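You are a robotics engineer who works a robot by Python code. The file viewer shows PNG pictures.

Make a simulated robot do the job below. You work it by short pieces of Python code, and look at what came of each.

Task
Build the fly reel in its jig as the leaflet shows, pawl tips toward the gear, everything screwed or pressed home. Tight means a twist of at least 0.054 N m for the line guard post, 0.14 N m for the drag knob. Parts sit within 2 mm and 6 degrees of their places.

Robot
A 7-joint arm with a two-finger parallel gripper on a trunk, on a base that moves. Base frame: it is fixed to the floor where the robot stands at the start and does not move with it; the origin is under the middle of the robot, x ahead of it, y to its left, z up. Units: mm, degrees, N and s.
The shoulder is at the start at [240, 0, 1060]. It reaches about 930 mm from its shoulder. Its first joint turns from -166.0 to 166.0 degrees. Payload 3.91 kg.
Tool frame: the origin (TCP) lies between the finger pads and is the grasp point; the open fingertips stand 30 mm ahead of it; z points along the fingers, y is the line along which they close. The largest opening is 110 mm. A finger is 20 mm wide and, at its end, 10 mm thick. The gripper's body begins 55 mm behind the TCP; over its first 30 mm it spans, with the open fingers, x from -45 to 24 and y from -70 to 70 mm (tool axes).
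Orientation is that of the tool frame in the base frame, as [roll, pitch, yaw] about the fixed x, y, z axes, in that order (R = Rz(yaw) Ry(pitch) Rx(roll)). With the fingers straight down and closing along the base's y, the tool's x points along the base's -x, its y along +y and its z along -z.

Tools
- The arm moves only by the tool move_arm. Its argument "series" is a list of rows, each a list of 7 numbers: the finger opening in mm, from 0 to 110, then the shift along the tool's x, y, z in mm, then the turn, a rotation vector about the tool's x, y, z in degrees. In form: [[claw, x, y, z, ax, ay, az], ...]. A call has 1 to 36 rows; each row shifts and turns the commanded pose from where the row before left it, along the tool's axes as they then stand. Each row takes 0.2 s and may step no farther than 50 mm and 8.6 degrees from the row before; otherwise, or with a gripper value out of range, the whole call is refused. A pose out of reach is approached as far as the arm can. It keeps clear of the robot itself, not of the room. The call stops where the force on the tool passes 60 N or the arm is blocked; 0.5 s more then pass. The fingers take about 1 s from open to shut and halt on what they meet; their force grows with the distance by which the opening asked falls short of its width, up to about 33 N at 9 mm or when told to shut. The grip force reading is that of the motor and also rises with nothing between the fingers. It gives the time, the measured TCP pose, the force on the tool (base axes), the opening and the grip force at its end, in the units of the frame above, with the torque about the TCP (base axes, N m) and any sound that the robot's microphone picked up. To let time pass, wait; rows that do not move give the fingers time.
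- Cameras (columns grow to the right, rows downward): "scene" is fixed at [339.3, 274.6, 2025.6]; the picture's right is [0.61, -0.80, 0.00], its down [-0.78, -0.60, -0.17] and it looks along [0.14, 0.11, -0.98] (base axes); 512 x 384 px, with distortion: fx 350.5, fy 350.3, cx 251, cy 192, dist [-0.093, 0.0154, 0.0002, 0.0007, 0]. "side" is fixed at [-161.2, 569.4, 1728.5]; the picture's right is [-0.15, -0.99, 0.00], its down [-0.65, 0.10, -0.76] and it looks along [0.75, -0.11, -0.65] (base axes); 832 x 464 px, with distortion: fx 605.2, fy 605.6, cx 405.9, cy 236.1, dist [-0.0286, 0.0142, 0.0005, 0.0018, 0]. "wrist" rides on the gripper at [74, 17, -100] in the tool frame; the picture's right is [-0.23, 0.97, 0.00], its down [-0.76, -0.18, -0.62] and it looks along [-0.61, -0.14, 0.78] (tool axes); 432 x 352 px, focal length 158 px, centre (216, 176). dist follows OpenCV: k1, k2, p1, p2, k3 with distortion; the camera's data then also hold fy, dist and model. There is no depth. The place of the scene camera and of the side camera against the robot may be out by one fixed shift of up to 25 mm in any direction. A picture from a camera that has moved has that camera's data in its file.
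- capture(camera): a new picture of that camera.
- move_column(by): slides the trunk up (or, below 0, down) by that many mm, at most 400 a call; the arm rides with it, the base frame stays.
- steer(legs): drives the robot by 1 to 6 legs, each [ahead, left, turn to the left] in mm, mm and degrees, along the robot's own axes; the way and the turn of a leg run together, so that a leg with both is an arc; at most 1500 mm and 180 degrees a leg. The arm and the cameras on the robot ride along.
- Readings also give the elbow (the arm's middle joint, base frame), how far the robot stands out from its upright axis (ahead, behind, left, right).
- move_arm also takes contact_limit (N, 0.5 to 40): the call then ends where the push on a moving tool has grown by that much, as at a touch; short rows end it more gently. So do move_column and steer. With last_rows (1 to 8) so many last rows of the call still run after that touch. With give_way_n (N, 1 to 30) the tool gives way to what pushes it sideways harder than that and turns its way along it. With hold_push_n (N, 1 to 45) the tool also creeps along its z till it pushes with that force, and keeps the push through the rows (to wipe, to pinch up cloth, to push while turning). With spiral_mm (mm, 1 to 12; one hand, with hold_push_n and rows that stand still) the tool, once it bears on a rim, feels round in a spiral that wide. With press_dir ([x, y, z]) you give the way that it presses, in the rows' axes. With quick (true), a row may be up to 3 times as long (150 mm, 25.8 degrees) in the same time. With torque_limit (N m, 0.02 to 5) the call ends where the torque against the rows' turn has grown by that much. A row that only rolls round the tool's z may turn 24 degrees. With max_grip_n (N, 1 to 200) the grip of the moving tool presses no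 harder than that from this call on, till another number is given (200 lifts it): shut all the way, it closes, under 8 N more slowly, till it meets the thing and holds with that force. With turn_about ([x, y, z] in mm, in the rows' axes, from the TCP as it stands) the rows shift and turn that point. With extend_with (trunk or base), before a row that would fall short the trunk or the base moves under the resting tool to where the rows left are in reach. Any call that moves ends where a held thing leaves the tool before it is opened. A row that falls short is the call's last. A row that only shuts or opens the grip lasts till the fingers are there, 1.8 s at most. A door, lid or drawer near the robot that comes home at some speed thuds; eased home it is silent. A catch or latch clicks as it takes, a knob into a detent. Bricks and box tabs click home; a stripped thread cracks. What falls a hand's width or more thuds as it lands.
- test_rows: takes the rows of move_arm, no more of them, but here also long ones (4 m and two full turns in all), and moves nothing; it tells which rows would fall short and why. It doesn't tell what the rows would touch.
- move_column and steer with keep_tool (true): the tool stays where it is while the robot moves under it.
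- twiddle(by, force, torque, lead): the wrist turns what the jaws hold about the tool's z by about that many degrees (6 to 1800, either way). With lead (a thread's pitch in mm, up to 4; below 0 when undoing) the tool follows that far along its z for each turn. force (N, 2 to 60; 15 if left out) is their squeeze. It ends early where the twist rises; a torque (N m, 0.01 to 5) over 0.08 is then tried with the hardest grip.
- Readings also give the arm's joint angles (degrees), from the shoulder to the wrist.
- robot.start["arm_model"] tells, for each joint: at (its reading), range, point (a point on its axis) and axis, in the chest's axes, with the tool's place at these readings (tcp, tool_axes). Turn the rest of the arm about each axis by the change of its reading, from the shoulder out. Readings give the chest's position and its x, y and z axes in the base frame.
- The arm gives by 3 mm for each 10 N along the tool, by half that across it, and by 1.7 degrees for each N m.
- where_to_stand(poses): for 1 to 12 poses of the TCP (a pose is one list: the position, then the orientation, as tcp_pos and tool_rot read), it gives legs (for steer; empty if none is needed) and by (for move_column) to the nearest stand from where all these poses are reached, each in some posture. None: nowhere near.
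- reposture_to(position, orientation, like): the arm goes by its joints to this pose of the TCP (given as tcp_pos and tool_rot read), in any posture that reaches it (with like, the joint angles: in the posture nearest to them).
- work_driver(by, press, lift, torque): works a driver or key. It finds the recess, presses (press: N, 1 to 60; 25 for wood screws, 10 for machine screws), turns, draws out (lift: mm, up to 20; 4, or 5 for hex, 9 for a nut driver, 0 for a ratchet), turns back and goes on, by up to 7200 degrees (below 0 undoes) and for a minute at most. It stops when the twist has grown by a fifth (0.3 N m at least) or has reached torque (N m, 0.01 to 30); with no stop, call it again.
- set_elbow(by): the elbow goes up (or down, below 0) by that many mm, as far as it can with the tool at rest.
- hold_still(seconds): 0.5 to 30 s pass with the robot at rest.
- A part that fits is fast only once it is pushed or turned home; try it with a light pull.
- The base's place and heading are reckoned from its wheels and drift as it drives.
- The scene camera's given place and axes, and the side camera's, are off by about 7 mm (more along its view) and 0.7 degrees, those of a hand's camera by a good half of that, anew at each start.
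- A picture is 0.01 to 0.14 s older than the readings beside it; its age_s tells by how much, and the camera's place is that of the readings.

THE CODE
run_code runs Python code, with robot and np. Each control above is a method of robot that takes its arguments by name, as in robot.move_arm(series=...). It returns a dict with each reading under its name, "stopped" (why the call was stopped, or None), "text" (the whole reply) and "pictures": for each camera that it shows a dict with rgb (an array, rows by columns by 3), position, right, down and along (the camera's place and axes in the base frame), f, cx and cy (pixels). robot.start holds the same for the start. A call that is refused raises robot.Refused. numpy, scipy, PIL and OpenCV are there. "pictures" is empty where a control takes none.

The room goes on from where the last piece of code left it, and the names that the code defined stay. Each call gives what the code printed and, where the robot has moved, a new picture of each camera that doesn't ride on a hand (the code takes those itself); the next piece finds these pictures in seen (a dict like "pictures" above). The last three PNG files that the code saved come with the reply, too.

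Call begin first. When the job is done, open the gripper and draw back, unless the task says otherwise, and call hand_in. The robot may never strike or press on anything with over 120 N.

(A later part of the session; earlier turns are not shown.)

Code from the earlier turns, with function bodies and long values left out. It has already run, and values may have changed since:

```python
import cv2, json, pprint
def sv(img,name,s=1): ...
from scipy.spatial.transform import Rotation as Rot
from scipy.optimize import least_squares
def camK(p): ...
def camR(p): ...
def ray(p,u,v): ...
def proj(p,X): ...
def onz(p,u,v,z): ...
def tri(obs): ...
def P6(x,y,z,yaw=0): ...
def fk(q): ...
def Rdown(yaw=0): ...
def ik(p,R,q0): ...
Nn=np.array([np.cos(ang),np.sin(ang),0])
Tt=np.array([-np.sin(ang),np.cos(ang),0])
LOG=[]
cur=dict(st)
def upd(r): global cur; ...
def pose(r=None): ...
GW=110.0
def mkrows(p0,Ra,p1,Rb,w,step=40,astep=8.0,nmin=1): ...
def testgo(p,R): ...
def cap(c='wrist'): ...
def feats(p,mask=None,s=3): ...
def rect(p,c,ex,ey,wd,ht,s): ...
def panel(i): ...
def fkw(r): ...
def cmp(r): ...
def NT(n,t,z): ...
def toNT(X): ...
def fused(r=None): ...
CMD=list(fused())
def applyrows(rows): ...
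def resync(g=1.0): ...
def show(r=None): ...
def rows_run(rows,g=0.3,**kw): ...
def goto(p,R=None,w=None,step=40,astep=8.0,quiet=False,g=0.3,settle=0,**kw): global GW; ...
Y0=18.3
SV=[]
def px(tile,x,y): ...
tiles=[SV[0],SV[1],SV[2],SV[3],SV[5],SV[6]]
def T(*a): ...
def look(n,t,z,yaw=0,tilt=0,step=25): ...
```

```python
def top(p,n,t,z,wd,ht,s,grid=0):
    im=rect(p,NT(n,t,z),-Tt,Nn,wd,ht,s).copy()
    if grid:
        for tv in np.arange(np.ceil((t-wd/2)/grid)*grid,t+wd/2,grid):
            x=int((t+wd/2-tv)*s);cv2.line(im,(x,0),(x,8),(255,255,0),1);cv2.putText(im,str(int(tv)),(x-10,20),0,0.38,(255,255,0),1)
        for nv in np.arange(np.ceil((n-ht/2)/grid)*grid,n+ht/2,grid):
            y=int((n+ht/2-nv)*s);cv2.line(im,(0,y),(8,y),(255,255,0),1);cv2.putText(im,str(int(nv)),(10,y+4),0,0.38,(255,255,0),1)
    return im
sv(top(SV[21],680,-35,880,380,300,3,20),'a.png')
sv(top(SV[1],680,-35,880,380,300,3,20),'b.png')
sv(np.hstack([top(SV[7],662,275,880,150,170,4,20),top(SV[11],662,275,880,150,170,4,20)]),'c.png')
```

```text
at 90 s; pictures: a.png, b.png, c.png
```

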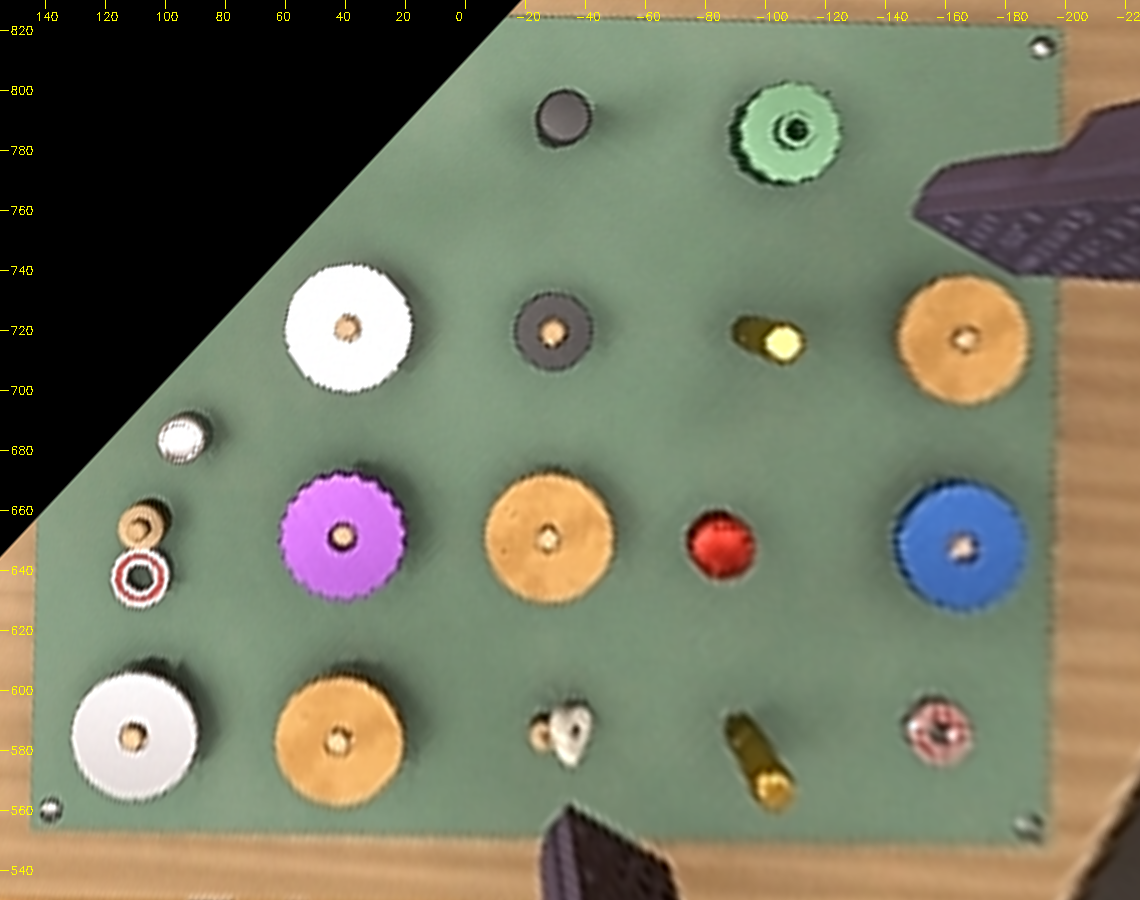

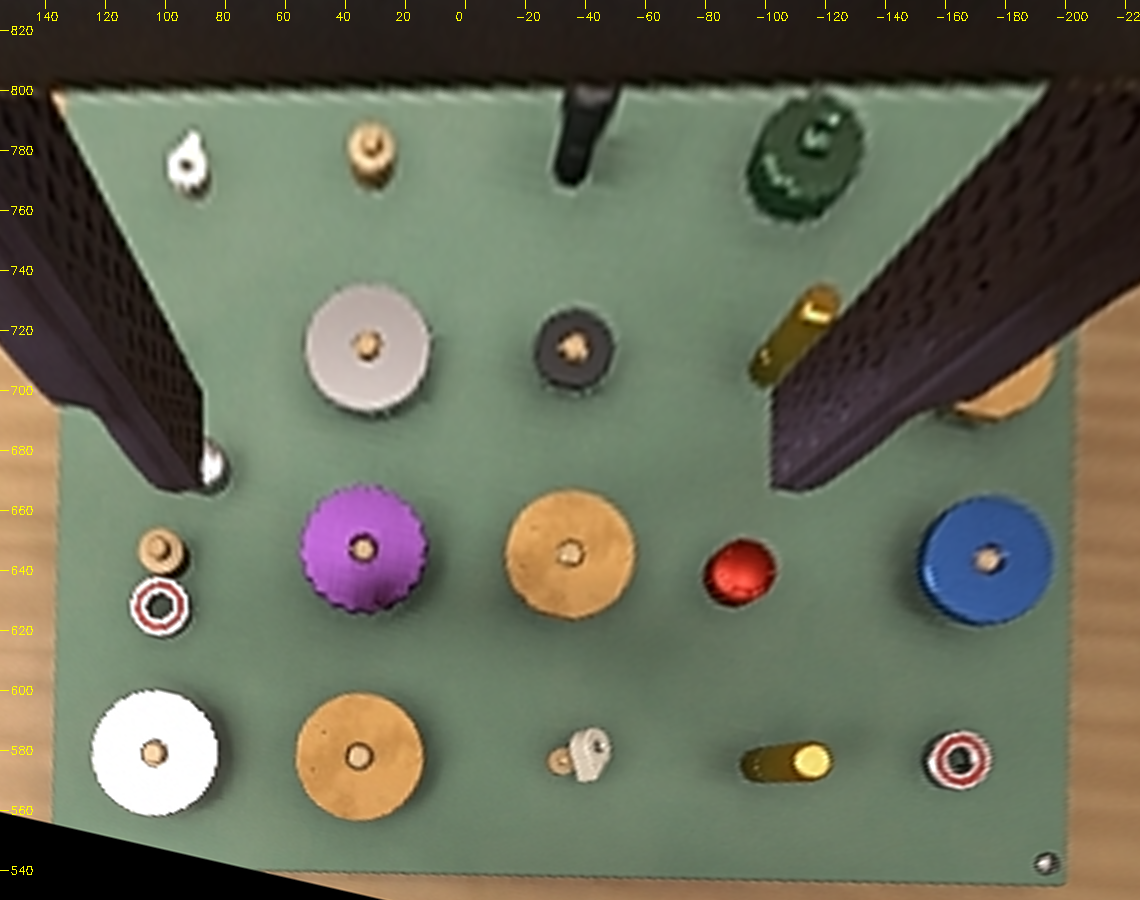

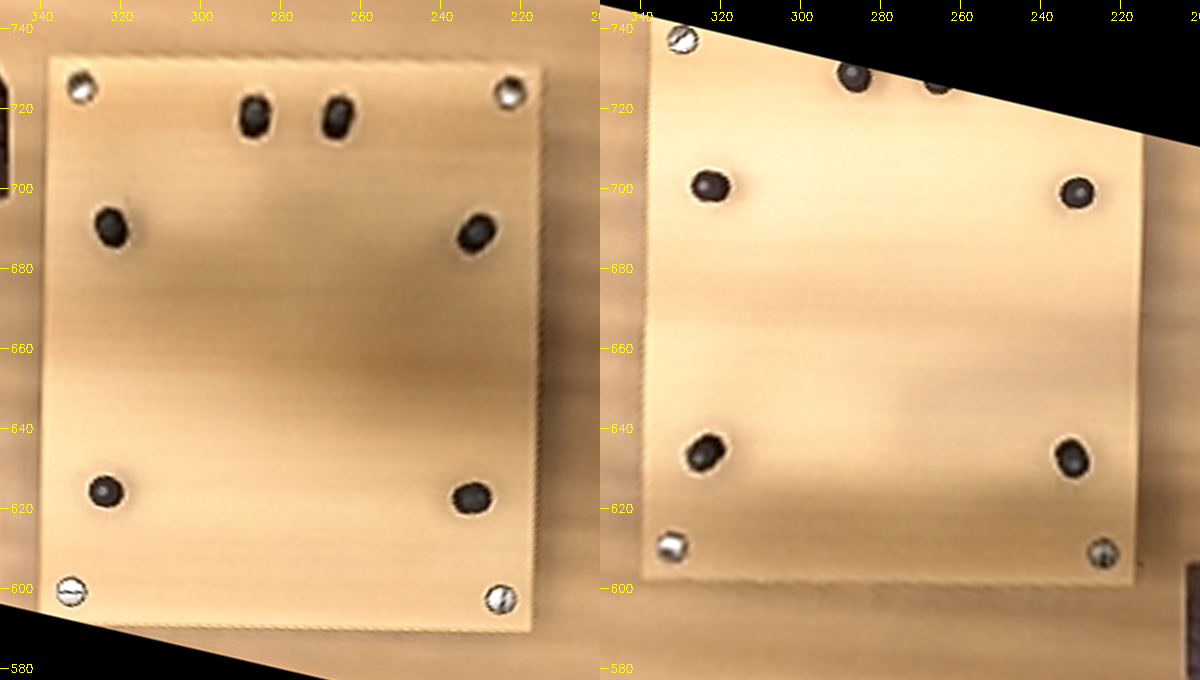

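```python
from scipy import ndimage as ndi
# gripper mask (open 110)
gm=np.zeros((352,432),np.uint8)
cv2.fillPoly(gm,[np.array([[143,150],[156,150],[166,168],[150,216],[290,190],[275,145],[275,121],[290,121],[322,138],[365,175],[385,178],[432,230],[432,352],[0,352],[0,320],[50,262],[85,215],[122,170]])],1)
gm=cv2.dilate(gm,np.ones((5,5),np.uint8))
def toolpose(c):
    return fused(c['state'])
# nominal hand-eye from given data
Rs=[];ts=[]
for c in SV:
    p,R=toolpose(c);Rs.append(R.T@camR(c).T);ts.append(R.T@(c['position']-p))
HE_R0=Rot.from_matrix(Rs).mean().as_matrix();HE_t0=np.mean(ts,0);print(HE_R0,HE_t0,np.std(ts,0),np.std([Rot.from_matrix(x@HE_R0.T).as_rotvec(degrees=True) for x in Rs],0))
def toolpose(c):
    p,R=fused(c['state']);Rc=camR(c).T@HE_R0.T
    R=Rot.from_matrix([R,Rc]).mean([0.7,0.3]).as_matrix()
    return 0.78*p+0.22*(c['position']-R@HE_t0),R
HE={'R':HE_R0,'t':HE_t0,'f':158.1,'cx':215.5,'cy':175.5}
def camfrom(p,R,rgb=None,he=None):
    he=he or HE;Rc=R@he['R']
    return {'rgb':rgb,'position':p+R@he['t'],'right':Rc[:,0],'down':Rc[:,1],'along':Rc[:,2],'f':he['f'],'cx':he['cx'],'cy':he['cy'],'tp':p,'tR':R}
def cal(c):
    d=camfrom(*toolpose(c),c['rgb']);d['state']=c['state'];return d
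LM={'silverN':(583,106,882,21,'m'),'corkN':(582,38,882,21,'m'),'purple':(650,37,882,21,'m'),'corkM':(649,-31,882,21,'m'),'blue':(646,-169,882,22,'m'),
'silverF':(718,35,882,21,'m'),'black':(717,-33,882,13,'m'),'corkF':(714,-170,882,21,'m'),'red':(644,-87,875,11,'m'),'bearR':(580,-162,874,10,'m'),'standF':(783,34,875,8,'m'),
'j1':(629,323,878,4,'j'),'j2':(628,232,878,4,'j'),'j3':(695,322,878,4,'j'),'j4':(694,231,878,4,'j'),'j5':(723,286,878,4,'j'),'j6':(723,265,878,4,'j')}
def blob(c,n,t,z,r,kind,tol=9,dbg=False):
    W=2*r+2*tol+10;s=4
    im=top(c,n,t,z,W,W,s).astype(float)
    cm=dict(c);cm['rgb']=((1-gm)*255).astype(np.uint8);cm['rgb'][:2]=0;cm['rgb'][:,:2]=0;cm['rgb'][:,-2:]=0
    ok=top(cm,n,t,z,W,W,s)>200
    if ok.mean()<0.4: return None
    im=cv2.GaussianBlur(im,(0,0),1.5)
    if kind=='m':
        g=(im[...,1]-np.maximum(im[...,0],im[...,2]))/(im.sum(2)+20)
        bg=np.percentile(g[ok],70);m=(g<bg*0.35)
    else:
        g=im[...,0];bg=np.median(g[ok]);m=g<(bg+50)/2
    m=ndi.binary_fill_holes(ndi.binary_opening(m&ok,iterations=2));lab,k=ndi.label(m)
    best=None
    for i in range(1,k+1):
        mm=lab==i;a=mm.sum()/s/s
        if not(0.6*np.pi*r*r<a<2.2*np.pi*r*r): continue
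        dl=ndi.binary_dilation(mm,iterations=4)
        if (dl&~ok).any() or dl[0].any() or dl[-1].any() or dl[:,0].any() or dl[:,-1].any(): continue
        y,x=ndi.center_of_mass(mm);dn=W/2-(y+.5)/s;dt=W/2-(x+.5)/s
        if np.hypot(dn,dt)<tol and (best is None or np.hypot(dn,dt)<best[0]): best=(np.hypot(dn,dt),dn,dt,a)
    if best is None: return None
    return proj(c,NT(n+best[1],t+best[2],z))[0],best[3]
OBS=[]
CS=[cal(c) for c in SV]
for i,c in enumerate(CS):
    for k,v in LM.items():
        uv=proj(c,NT(*v[:3]))[0]
        if (NT(*v[:3])-c['position'])@c['along']<30 or not(0<uv[0]<432 and 0<uv[1]<220) or np.linalg.norm(NT(*v[:3])-c['position'])>350: continue
        b=blob(c,*v)
        if b: OBS.append((i,k,b[0]))
print(len(OBS),{k:sum(o[1]==k for o in OBS) for k in LM})
```

```text
[[-0.23 -0.76 -0.61]
 [ 0.97 -0.18 -0.14]
 [-0.   -0.62  0.78]] [  74.24   17.1  -100.45] [1.26 1.3  0.56] [0.06 0.06 0.07]
157 {'silverN': 8, 'corkN': 8, 'purple': 13, 'corkM': 10, 'blue': 6, 'silverF': 14, 'black': 14, 'corkF': 6, 'red': 15, 'bearR': 4, 'standF': 12, 'j1': 7, 'j2': 11, 'j3': 5, 'j4': 9, 'j5': 6, 'j6': 9}
at 90 s; pictures: none, as the robot has not moved
```

```python
A=[];b=[]
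for c in SV:
    p,R=fused(c['state']);A.append(np.c_[R,np.eye(3)[:,:2]]);b.append(c['position']-p)
x=np.linalg.lstsq(np.vstack(A),np.concatenate(b),rcond=None)[0];print('cam offset tool, base',x,np.std((np.vstack(A)@x-np.concatenate(b)).reshape(-1,3),0))
d=np.array([fkw(r)[0]-pose(r)[0] for r in LOG[-40:]]);print('fk-reading',d.mean(0),d.std(0))
HE_t0=x[:3];CAMOFF=np.r_[x[3:],0]
def toolpose(c):
    p,R=fused(c['state']);Rc=camR(c).T@HE_R0.T
    R=Rot.from_matrix([R,Rc]).mean([0.7,0.3]).as_matrix()
    return 0.78*p+0.22*(c['position']-CAMOFF-R@HE_t0),R
def pj(pos,Rc,he,X):
    Y=(X-pos)@Rc;return Y[...,:2]/Y[...,2:]*he['f']+[he['cx'],he['cy']]
def BA(OBS,imgs,LM,freef=False,sp=0.35,sr=0.05,spx=0.2):
    keys=[k for k in LM if sum(o[1]==k for o in OBS)>=2];OB=[o for o in OBS if o[1] in keys]
    TP=[toolpose(c) for c in imgs];n=len(imgs)
    P0=np.array([t[0] for t in TP]);RR0=np.array([t[1] for t in TP])
    ii=np.array([o[0] for o in OB]);kk=np.array([keys.index(o[1]) for o in OB]);uv=np.array([o[2] for o in OB])
    def unpack(x):
        he={'R':Rot.from_rotvec(x[:3],degrees=True).as_matrix()@HE_R0,'t':HE_t0+x[3:6],'f':158.1+x[6],'cx':215.5+x[7],'cy':175.5+x[8]}
        L=x[9:9+3*len(keys)].reshape(-1,3);D=x[9+3*len(keys):].reshape(-1,6);return he,L,D
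    def f(x):
        he,L,D=unpack(x);R=Rot.from_rotvec(D[:,3:],degrees=True).as_matrix()@RR0;P=P0+D[:,:3]
        pos=P+R@he['t'];Rc=R@he['R']
        Y=np.einsum('ni,nij->nj',L[kk]-pos[ii],Rc[ii]);e=Y[:,:2]/Y[:,2:]*he['f']+[he['cx'],he['cy']]-uv
        e=e/spx;e=e/np.sqrt(np.sqrt(1+(e**2).sum(1,keepdims=True)/4))
        return np.r_[e.ravel(),(D[:,:3]/sp).ravel(),(D[:,3:]/sr).ravel(),x[:3]/1.0,x[3:6]/5,x[6]/(2 if freef else 0.05),x[7:9]/(2 if freef else 0.05)]
    x0=np.r_[np.zeros(9),np.ravel([NT(*LM[k][:3]) for k in keys]),np.zeros(6*n)]
    s=least_squares(f,x0);he,L,D=unpack(s.x)
    cov=np.linalg.inv(s.jac.T@s.jac)
    print('he',s.x[:9],'sd',np.sqrt(np.diag(cov))[:9],'rms px',np.sqrt(np.mean(s.fun[:2*len(OB)]**2))*spx,'pose sd',D.std(0))
    return he,{k:toNT(l) for k,l in zip(keys,L)},D,s.fun[:2*len(OB)].reshape(-1,2)*spx
for it in range(2):
    he,L,D,res=BA(OBS,SV,LM);HE=he
    for k in L: LM[k]=(*L[k],*LM[k][3:])
    CS=[cal(c) for c in SV];OBS=[]
    for i,c in enumerate(CS):
        for k,v in LM.items():
            uv=proj(c,NT(*v[:3]))[0]
            if (NT(*v[:3])-c['position'])@c['along']<30 or not(0<uv[0]<432 and 0<uv[1]<220) or np.linalg.norm(NT(*v[:3])-c['position'])>330: continue
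            b=blob(c,*v,tol=5)
            if b: OBS.append((i,k,b[0]))
    print(len(OBS))
he2,L2,D2,res=BA(OBS,SV,LM,True)
he,L,D,res=BA(OBS,SV,LM);HE=he
for k in L: print(k,L[k],L2[k]-L[k],np.sqrt(np.mean([res[i]**2 for i,o in enumerate(OBS) if o[1]==k])).round(2))
print(D)
```

```text
cam offset tool, base [  73.52   17.27 -100.45   -1.55    0.35] [0.88 0.7  0.56]
fk-reading [ 0.22 -0.11  0.36] [0.7  0.89 0.85]
he [-0.29  0.02 -0.29 -4.35 -1.39  0.13  0.    0.    0.01] sd [0.03 0.06 0.03 0.23 0.16 4.86 0.05 0.05 0.05] rms px 0.10510222886257854 pose sd [0.28 0.39 0.29 0.02 0.01 0.02]
160
he [-0.29 -0.02 -0.3  -4.2  -1.39  0.06  0.    0.01  0.01] sd [0.03 0.06 0.03 0.23 0.16 4.86 0.05 0.05 0.05] rms px 0.10948957875459941 pose sd [0.29 0.39 0.3  0.02 0.01 0.02]
160
he [-0.21 -0.36 -0.3  -3.18 -1.03 -0.08  1.15  0.12  1.11] sd [0.05 0.15 0.03 0.55 0.26 4.86 0.54 0.15 0.46] rms px 0.10788934158058716 pose sd [0.29 0.38 0.29 0.02 0.01 0.02]
he [-0.29 -0.02 -0.3  -4.2  -1.39  0.06  0.    0.01  0.01] sd [0.03 0.06 0.03 0.23 0.16 4.86 0.05 0.05 0.05] rms px 0.1095847396610795 pose sd [0.29 0.39 0.3  0.02 0.01 0.02]
silverN [584.21 102.52 880.23] [ 0.05 -0.03 -1.45] 0.21
corkN [583.38  34.56 881.17] [ 0.04  0.01 -1.41] 0.09
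purple [651.23  33.75 883.09] [ 0.03 -0.02 -1.44] 0.12
corkM [650.39 -34.09 881.53] [ 0.03  0.   -1.43] 0.05
blue [ 648.71 -169.62  882.82] [ 0.   -0.01 -1.51] 0.12
silverF [719.31  33.02 880.32] [ 0.01 -0.04 -1.45] 0.11
black [718.36 -34.77 881.37] [ 0.01 -0.01 -1.47] 0.14
corkF [ 716.71 -170.89  881.11] [-0.01 -0.05 -1.54] 0.16
red [646.21 -92.3  877.37] [ 0.02  0.01 -1.47] 0.09
bearR [ 583.53 -166.74  876.45] [ 0.04  0.09 -1.33] 0.11
standF [787.26  32.39 877.38] [-0.01 -0.04 -1.48] 0.14
j1 [630.43 321.96 879.42] [ 0.04  0.03 -1.44] 0.05
j2 [629.28 230.13 879.24] [ 0.03  0.01 -1.45] 0.06
j3 [697.09 321.19 879.33] [ 0.04  0.04 -1.49] 0.07
j4 [696.02 229.38 879.25] [ 0.03 -0.   -1.46] 0.06
j5 [725.31 285.41 879.37] [ 0.05  0.02 -1.48] 0.05
j6 [725.05 264.45 879.31] [ 0.03  0.   -1.47] 0.04
[[ 0.14 -0.05 -0.41 -0.02 -0.   -0.02]
 [-0.18  0.42 -0.41  0.04  0.02 -0.01]
 [-0.35  1.35  0.01  0.07  0.02 -0.  ]
 [ 0.01  0.   -0.14 -0.   -0.    0.05]
 [ 0.1   0.39  0.06  0.01 -0.01 -0.02]
 [ 0.3  -0.36 -0.03 -0.03 -0.02  0.02]
 [ 0.28 -0.14  0.12 -0.01 -0.01  0.  ]
 [-0.    0.04  0.41 -0.   -0.01  0.  ]
 [-0.06 -0.09 -0.43 -0.01  0.   -0.  ]
 [-0.05  0.7  -0.12  0.02  0.    0.  ]
 [-0.39 -0.16  0.15  0.    0.01 -0.02]
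 [-0.18  0.48  0.08  0.02  0.   -0.02]
 [-0.07 -0.27 -0.09 -0.01  0.    0.02]
 [-0.31 -0.31  0.04 -0.02  0.01  0.  ]
 [ 0.26 -0.17 -0.4  -0.   -0.02  0.  ]
 [-0.26 -0.16 -0.14  0.01 -0.01  0.  ]
 [ 0.23 -0.08 -0.1  -0.   -0.01 -0.  ]
 [-0.07  0.14 -0.22  0.01  0.   -0.01]
 [-0.23  0.31 -0.39  0.01 -0.    0.01]
 [-0.05 -0.03  0.06 -0.    0.01 -0.01]
 [ 1.11 -0.17  0.7   0.02 -0.03 -0.03]
 [-0.18 -0.5  -0.17 -0.03  0.01  0.03]
 [ 0.05  0.08  0.02  0.01 -0.    0.  ]
 [ 0.05 -0.25  0.76 -0.02 -0.01  0.  ]
 [ 0.17 -0.26  0.54 -0.   -0.01 -0.02]
 [ 0.11 -0.01  0.34  0.01  0.   -0.02]
 [-0.25 -0.21 -0.04 -0.04  0.01  0.02]
 [ 0.16  0.06 -0.09  0.   -0.01  0.01]
 [-0.34 -0.76 -0.09 -0.04  0.01  0.01]]
at 90 s; pictures: none, as the robot has not moved
```

```python
Y0=17.63
i0=len(SV)
look(930,-10,1010,0);look(930,120,1005,0);look(930,130,1005,-90);look(900,150,1005,-170);look(900,0,1005,-170);look(940,-10,1005,-90)
CS=[cal(c) for c in SV]
sv(np.vstack([np.hstack([top(CS[i0+k],950,150,870,170,170,3,20) for k in (1,2,3)]),np.hstack([top(CS[i0+k],1000,-15,895,170,170,3,20) for k in (0,5,4)])]),'a.png')
```

```text
29 (930, -10, 1010, 0) err [1.16 0.74 0.77] [  37.  104.  -86.   63.  -80.  100. -152.] 1147.5
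30 (930, 120, 1005, 0) err [ 1.01  0.64 -0.65] [  25.  104.  -87.   63.  -79.   99. -140.] 1146.4
31 (930, 130, 1005, -90) err [-0.14 -0.26 -0.66] [ 25. 106. -91.  64. -75.  96. -50.] 1162.5
32 (900, 150, 1005, -170) err [-1.1  -1.02 -1.47] [ 27. 112. -97.  72. -67.  90.  34.] 1190.4
33 (900, 0, 1005, -170) err [ 0.04 -0.67  1.17] [ 42. 112. -96.  74. -68.  91.  21.] 1190.8
34 (940, -10, 1005, -90) err [-0.94 -0.23  0.39] [ 36. 106. -91.  60. -75.  97. -65.] 1158.6
at 106 s; pictures: scene, side, a.png
```

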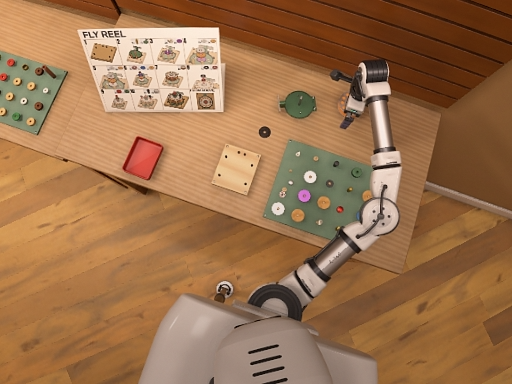

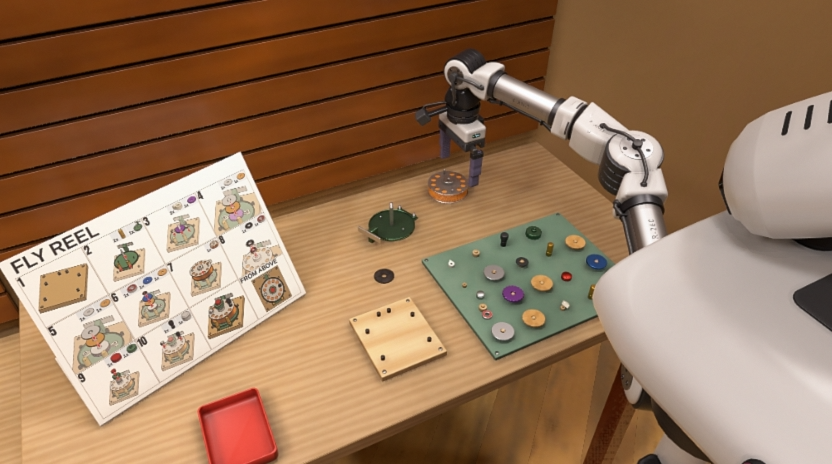

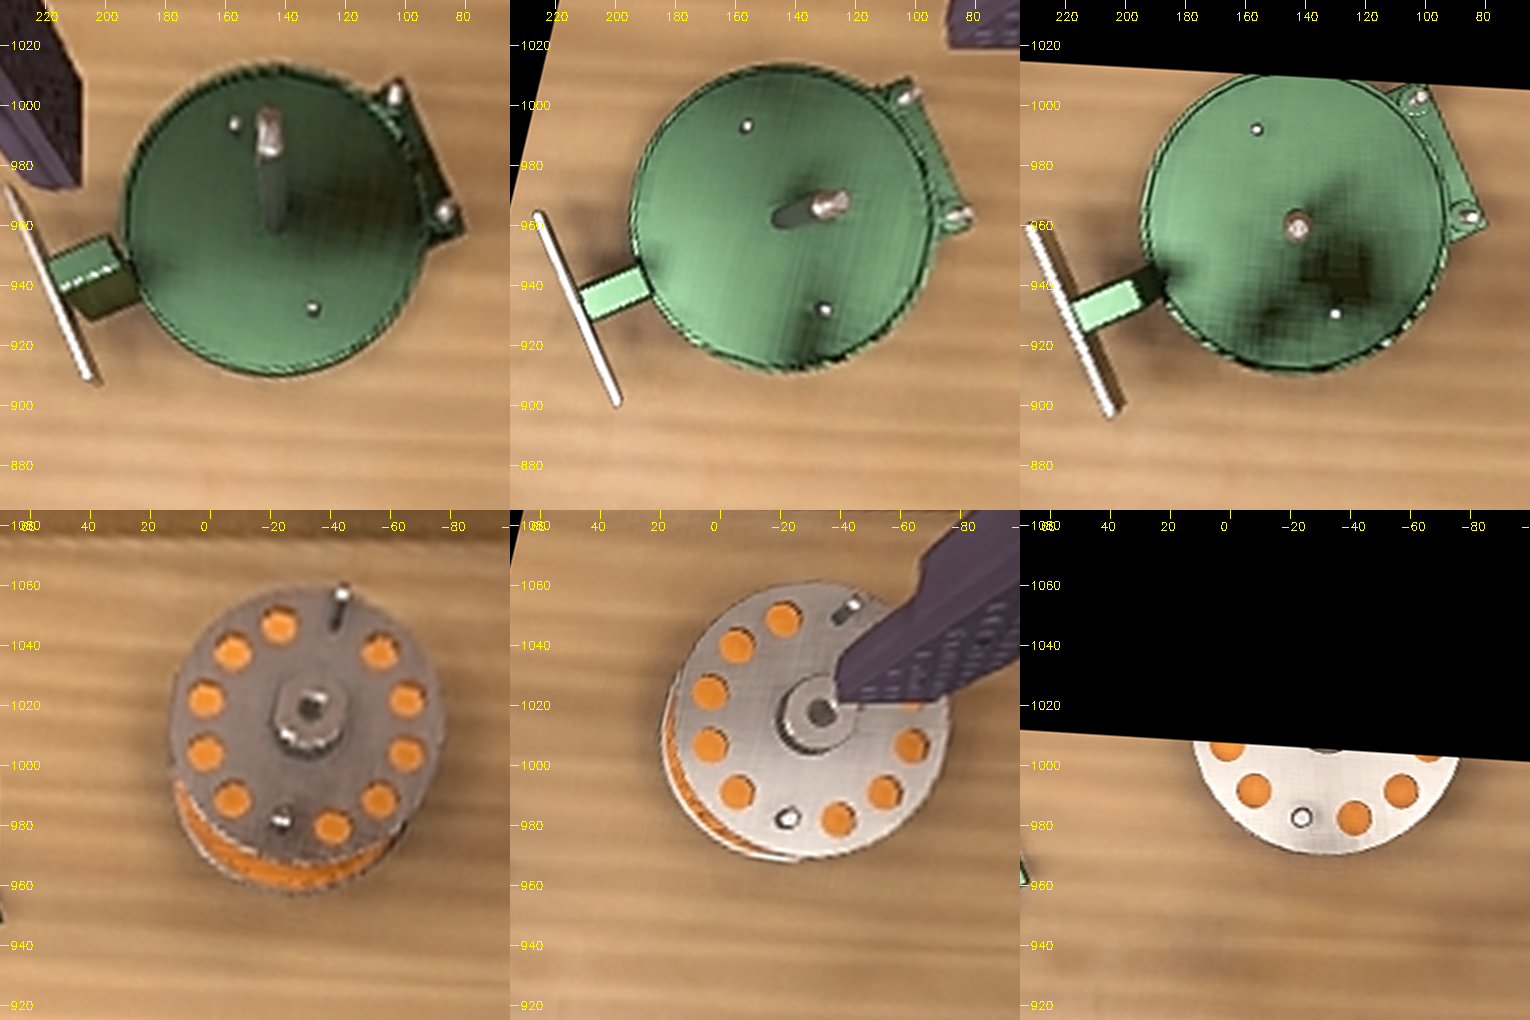

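```python
def vaxes(c,X):
    d=X-c['position'];d/=np.linalg.norm(d);ex=np.cross(d,[0,0,1.])
    if np.linalg.norm(ex)<0.05: ex=-Tt-d*(d@-Tt)
    ex/=np.linalg.norm(ex);return ex,np.cross(ex,d)
def vview(c,nt,W=60,s=8,H=None,circles=(),pts=(),label=None):
    X=NT(*nt);ex,ey=vaxes(c,X);H=H or W
    im=rect(c,X,ex,ey,W,H,s).copy()
    def to(P):
        P=np.atleast_2d(P);o=c['position'];nrm=np.cross(ex,ey);Q=o+(P-o)*(((X-o)@nrm)/((P-o)@nrm))[:,None]
        return np.c_[((Q-X)@ex+W/2)*s-.5,(H/2-(Q-X)@ey)*s-.5]
    for cc in circles:
        a=np.linspace(0,2*np.pi,48,endpoint=False)
        P=np.array([NT(cc[0]+cc[3]*np.cos(x),cc[1]+cc[3]*np.sin(x),cc[2]) for x in a]) if len(cc)==4 else cc
        for q in to(P): cv2.circle(im,(int(round(q[0])),int(round(q[1]))),1,(0,255,255),-1)
    for q in pts:
        q=to(NT(*q))[0];cv2.drawMarker(im,(int(round(q[0])),int(round(q[1]))),(255,0,0),cv2.MARKER_CROSS,9,1)
    if label is not None: cv2.putText(im,str(label),(4,16),0,0.55,(255,255,0),2)
    return im
def vpix(c,nt,x,y,W=60,s=8,H=None):
    X=NT(*nt);ex,ey=vaxes(c,X);H=H or W
    return proj(c,X+ex*((x+.5)/s-W/2)+ey*(H/2-(y+.5)/s))[0]
def grid(ims,nc):
    ims=list(ims)
    while len(ims)%nc: ims.append(np.zeros_like(ims[0]))
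    return np.vstack([np.hstack(ims[i:i+nc]) for i in range(0,len(ims),nc)])
look(900,60,1000,-30)
look(860,140,965,0)
CS=[cal(c) for c in SV]
FC=(961.5,143.5,885)
sv(grid([vview(CS[k],FC,170,4.5,120,label=k) for k in (35,36,29,31)],2),'a.png')
```

```text
35 (900, 60, 1000, -30) err [-0.64 -0.45 -0.48] [  37.  105.  -86.   75.  -77.   97. -110.] 1148.5
36 (860, 140, 965, 0) err [ 0.34 -0.03  0.49] [  34.  102.  -86.   86.  -79.   95. -127.] 1132.6
at 110 s; pictures: scene, side, a.png
```

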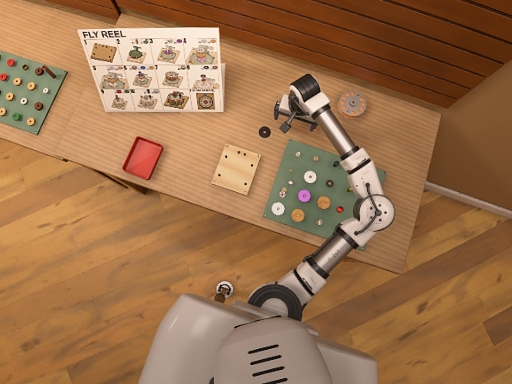

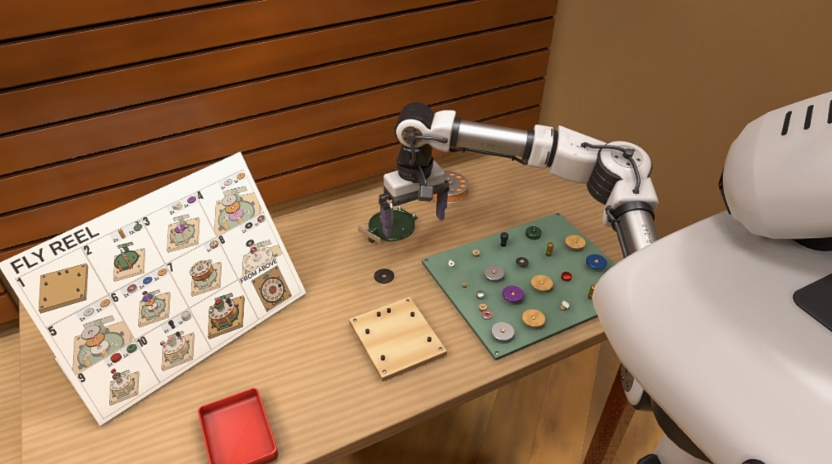

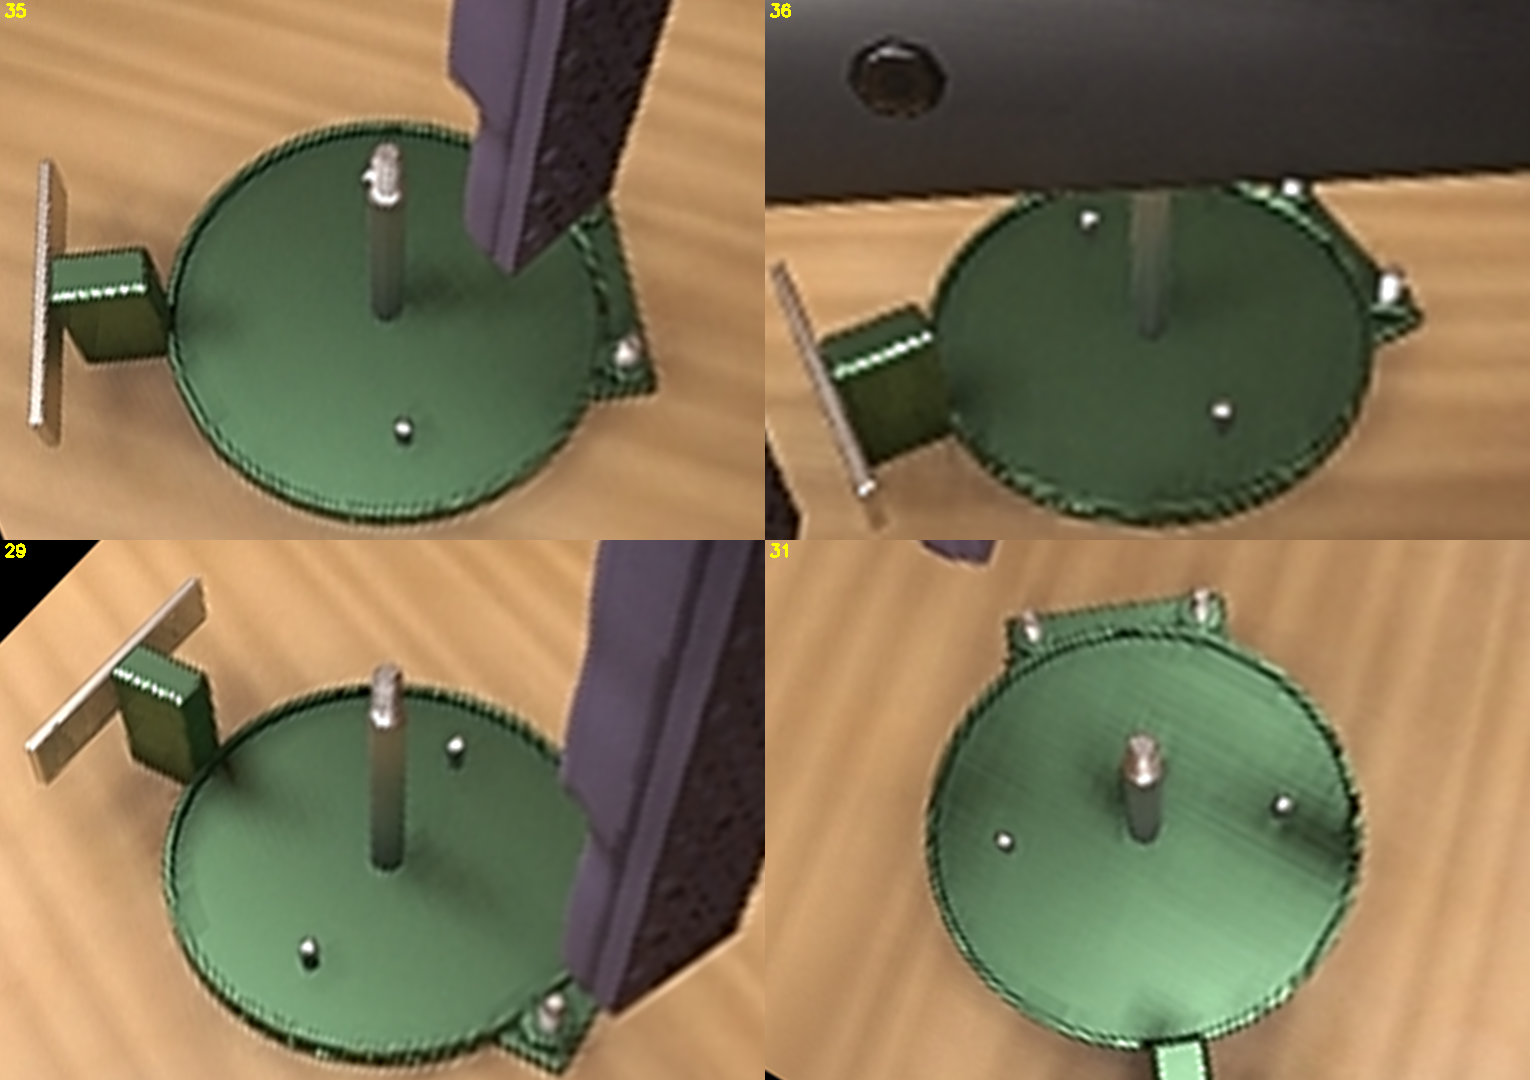

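```python
def GT(ids,nc,nt,W,s,H,pts):
    obs=[]
    for x,y in pts:
        w,h=int(W*s),int(H*s);k=ids[int(y//h)*nc+int(x//w)]
        obs.append((CS[k],*vpix(CS[k],nt,x%w,y%h,W,s,H)))
    X,e=tri(obs);return toNT(X),np.round(e,1)
g=lambda *p:GT((35,36,29,31),2,FC,170,4.5,120,p)
print('spindle top',g((387,152),(388,674),(1141,746)))
print('spindle shoulder',g((386,192),(388,714),(1142,768)))
print('spindle base',g((387,307),(1150,327),(388,858),(1144,829)))
print('pin near top',g((403,428),(1222,410),(309,946),(1283,804)))
print('pin far top',g((1089,218),(456,745),(1005,840)))
print('stud near top',g((629,345),(1393,276),(555,1003),(1202,597)))
print('foot near top',g((36,423),(866,487),(33,747)))
print('foot far top',g((45,162),(779,265),(196,581)))
print('stem bottom near outer',g((88,361),(878,462),(135,762)))
def best(nt,k=6,minang=0):
    X=NT(*nt);o=[]
    for i,c in enumerate(CS):
        if (X-c['position'])@c['along']<30: continue
        u,v=proj(c,X)[0]
        if not(15<u<417 and 15<v<250) or gm[max(0,int(v)-8):int(v)+8,max(0,int(u)-8):int(u)+8].any(): continue
        o.append(((X-c['position'])@c['along'],i))
    return [i for _,i in sorted(o)[:k]]
ims=[]
for nt in [(583,-42,878),(783,100,880),(680,85,875),(640,102,875)]:
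    ims+= [vview(CS[k],nt,40,6.4,label=k) for k in best(nt)]
sv(grid(ims,6),'a.png')
```

```text
spindle top (array([962.74, 143.12, 928.62]), array([0.2, 0.1, 0.1]))
spindle shoulder (array([962.59, 143.3 , 915.96]), array([0.6, 0.6, 0.2]))
spindle base (array([962.6 , 142.96, 864.66]), array([0.4, 0.5, 0.6, 0.4]))
pin near top (array([931.94, 130.14, 872.02]), array([0.4, 0.5, 0.7, 0.3]))
pin far top (array([992.53, 155.95, 872.43]), array([0.5, 0.5, 0.3]))
stud near top (array([963.48,  86.57, 877.03]), array([0.3, 0.8, 1.1, 0.2]))
foot near top (array([904.88, 198.65, 892.21]), array([0.7, 0.1, 0.7]))
foot far top (array([961.97, 222.79, 892.83]), array([0.5, 0.5, 0.3]))
stem bottom near outer (array([929.17, 204.14, 864.69]), array([1. , 0.7, 0.3]))
at 110 s; pictures: a.png
```

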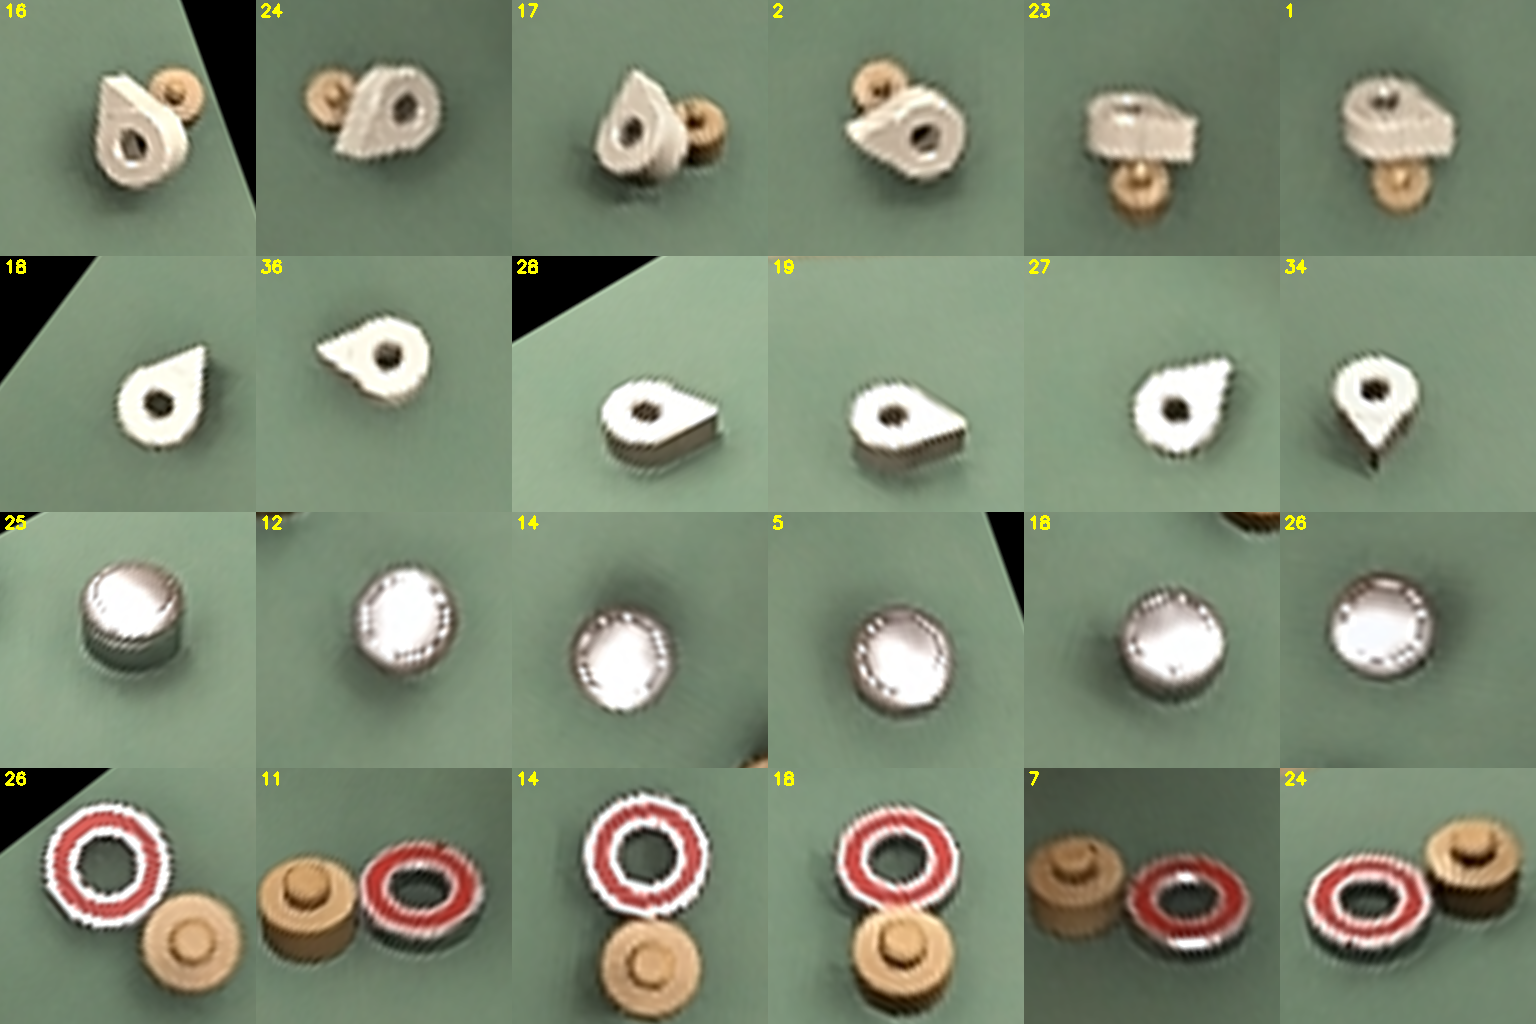

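```python
def sidev(nt,k=6,maxd=330):
    X=NT(*nt);o=[]
    for i,c in enumerate(CS):
        d=X-c['position']
        if d@c['along']<30 or np.linalg.norm(d)>maxd: continue
        u,v=proj(c,X)[0]
        if not(20<u<412 and 20<v<250) or gm[max(0,int(v)-12):int(v)+12,max(0,int(u)-10):int(u)+10].any(): continue
        o.append((-np.hypot(d[0],d[1])/np.linalg.norm(d)/(d@c['along'])**0.8,i))
    return [i for _,i in sorted(o)[:k]]
ims=[]
for nt in [(581,-100,885),(714,-100,885),(646,-92,877),(782,-108,880),(784,-36,888)]:
    ims+= [vview(CS[k],nt,50,5,label=k) for k in sidev(nt)]
sv(grid(ims,6),'a.png')
ims=[]
for nt in [(583,-167,876),(718,-35,881),(651,34,882),(649,-170,882),(584,102,880)]:
    ims+= [vview(CS[k],nt,50,5,label=k) for k in sidev(nt)]
sv(grid(ims,6),'b.png')
```

```text
at 110 s; pictures: a.png, b.png
```

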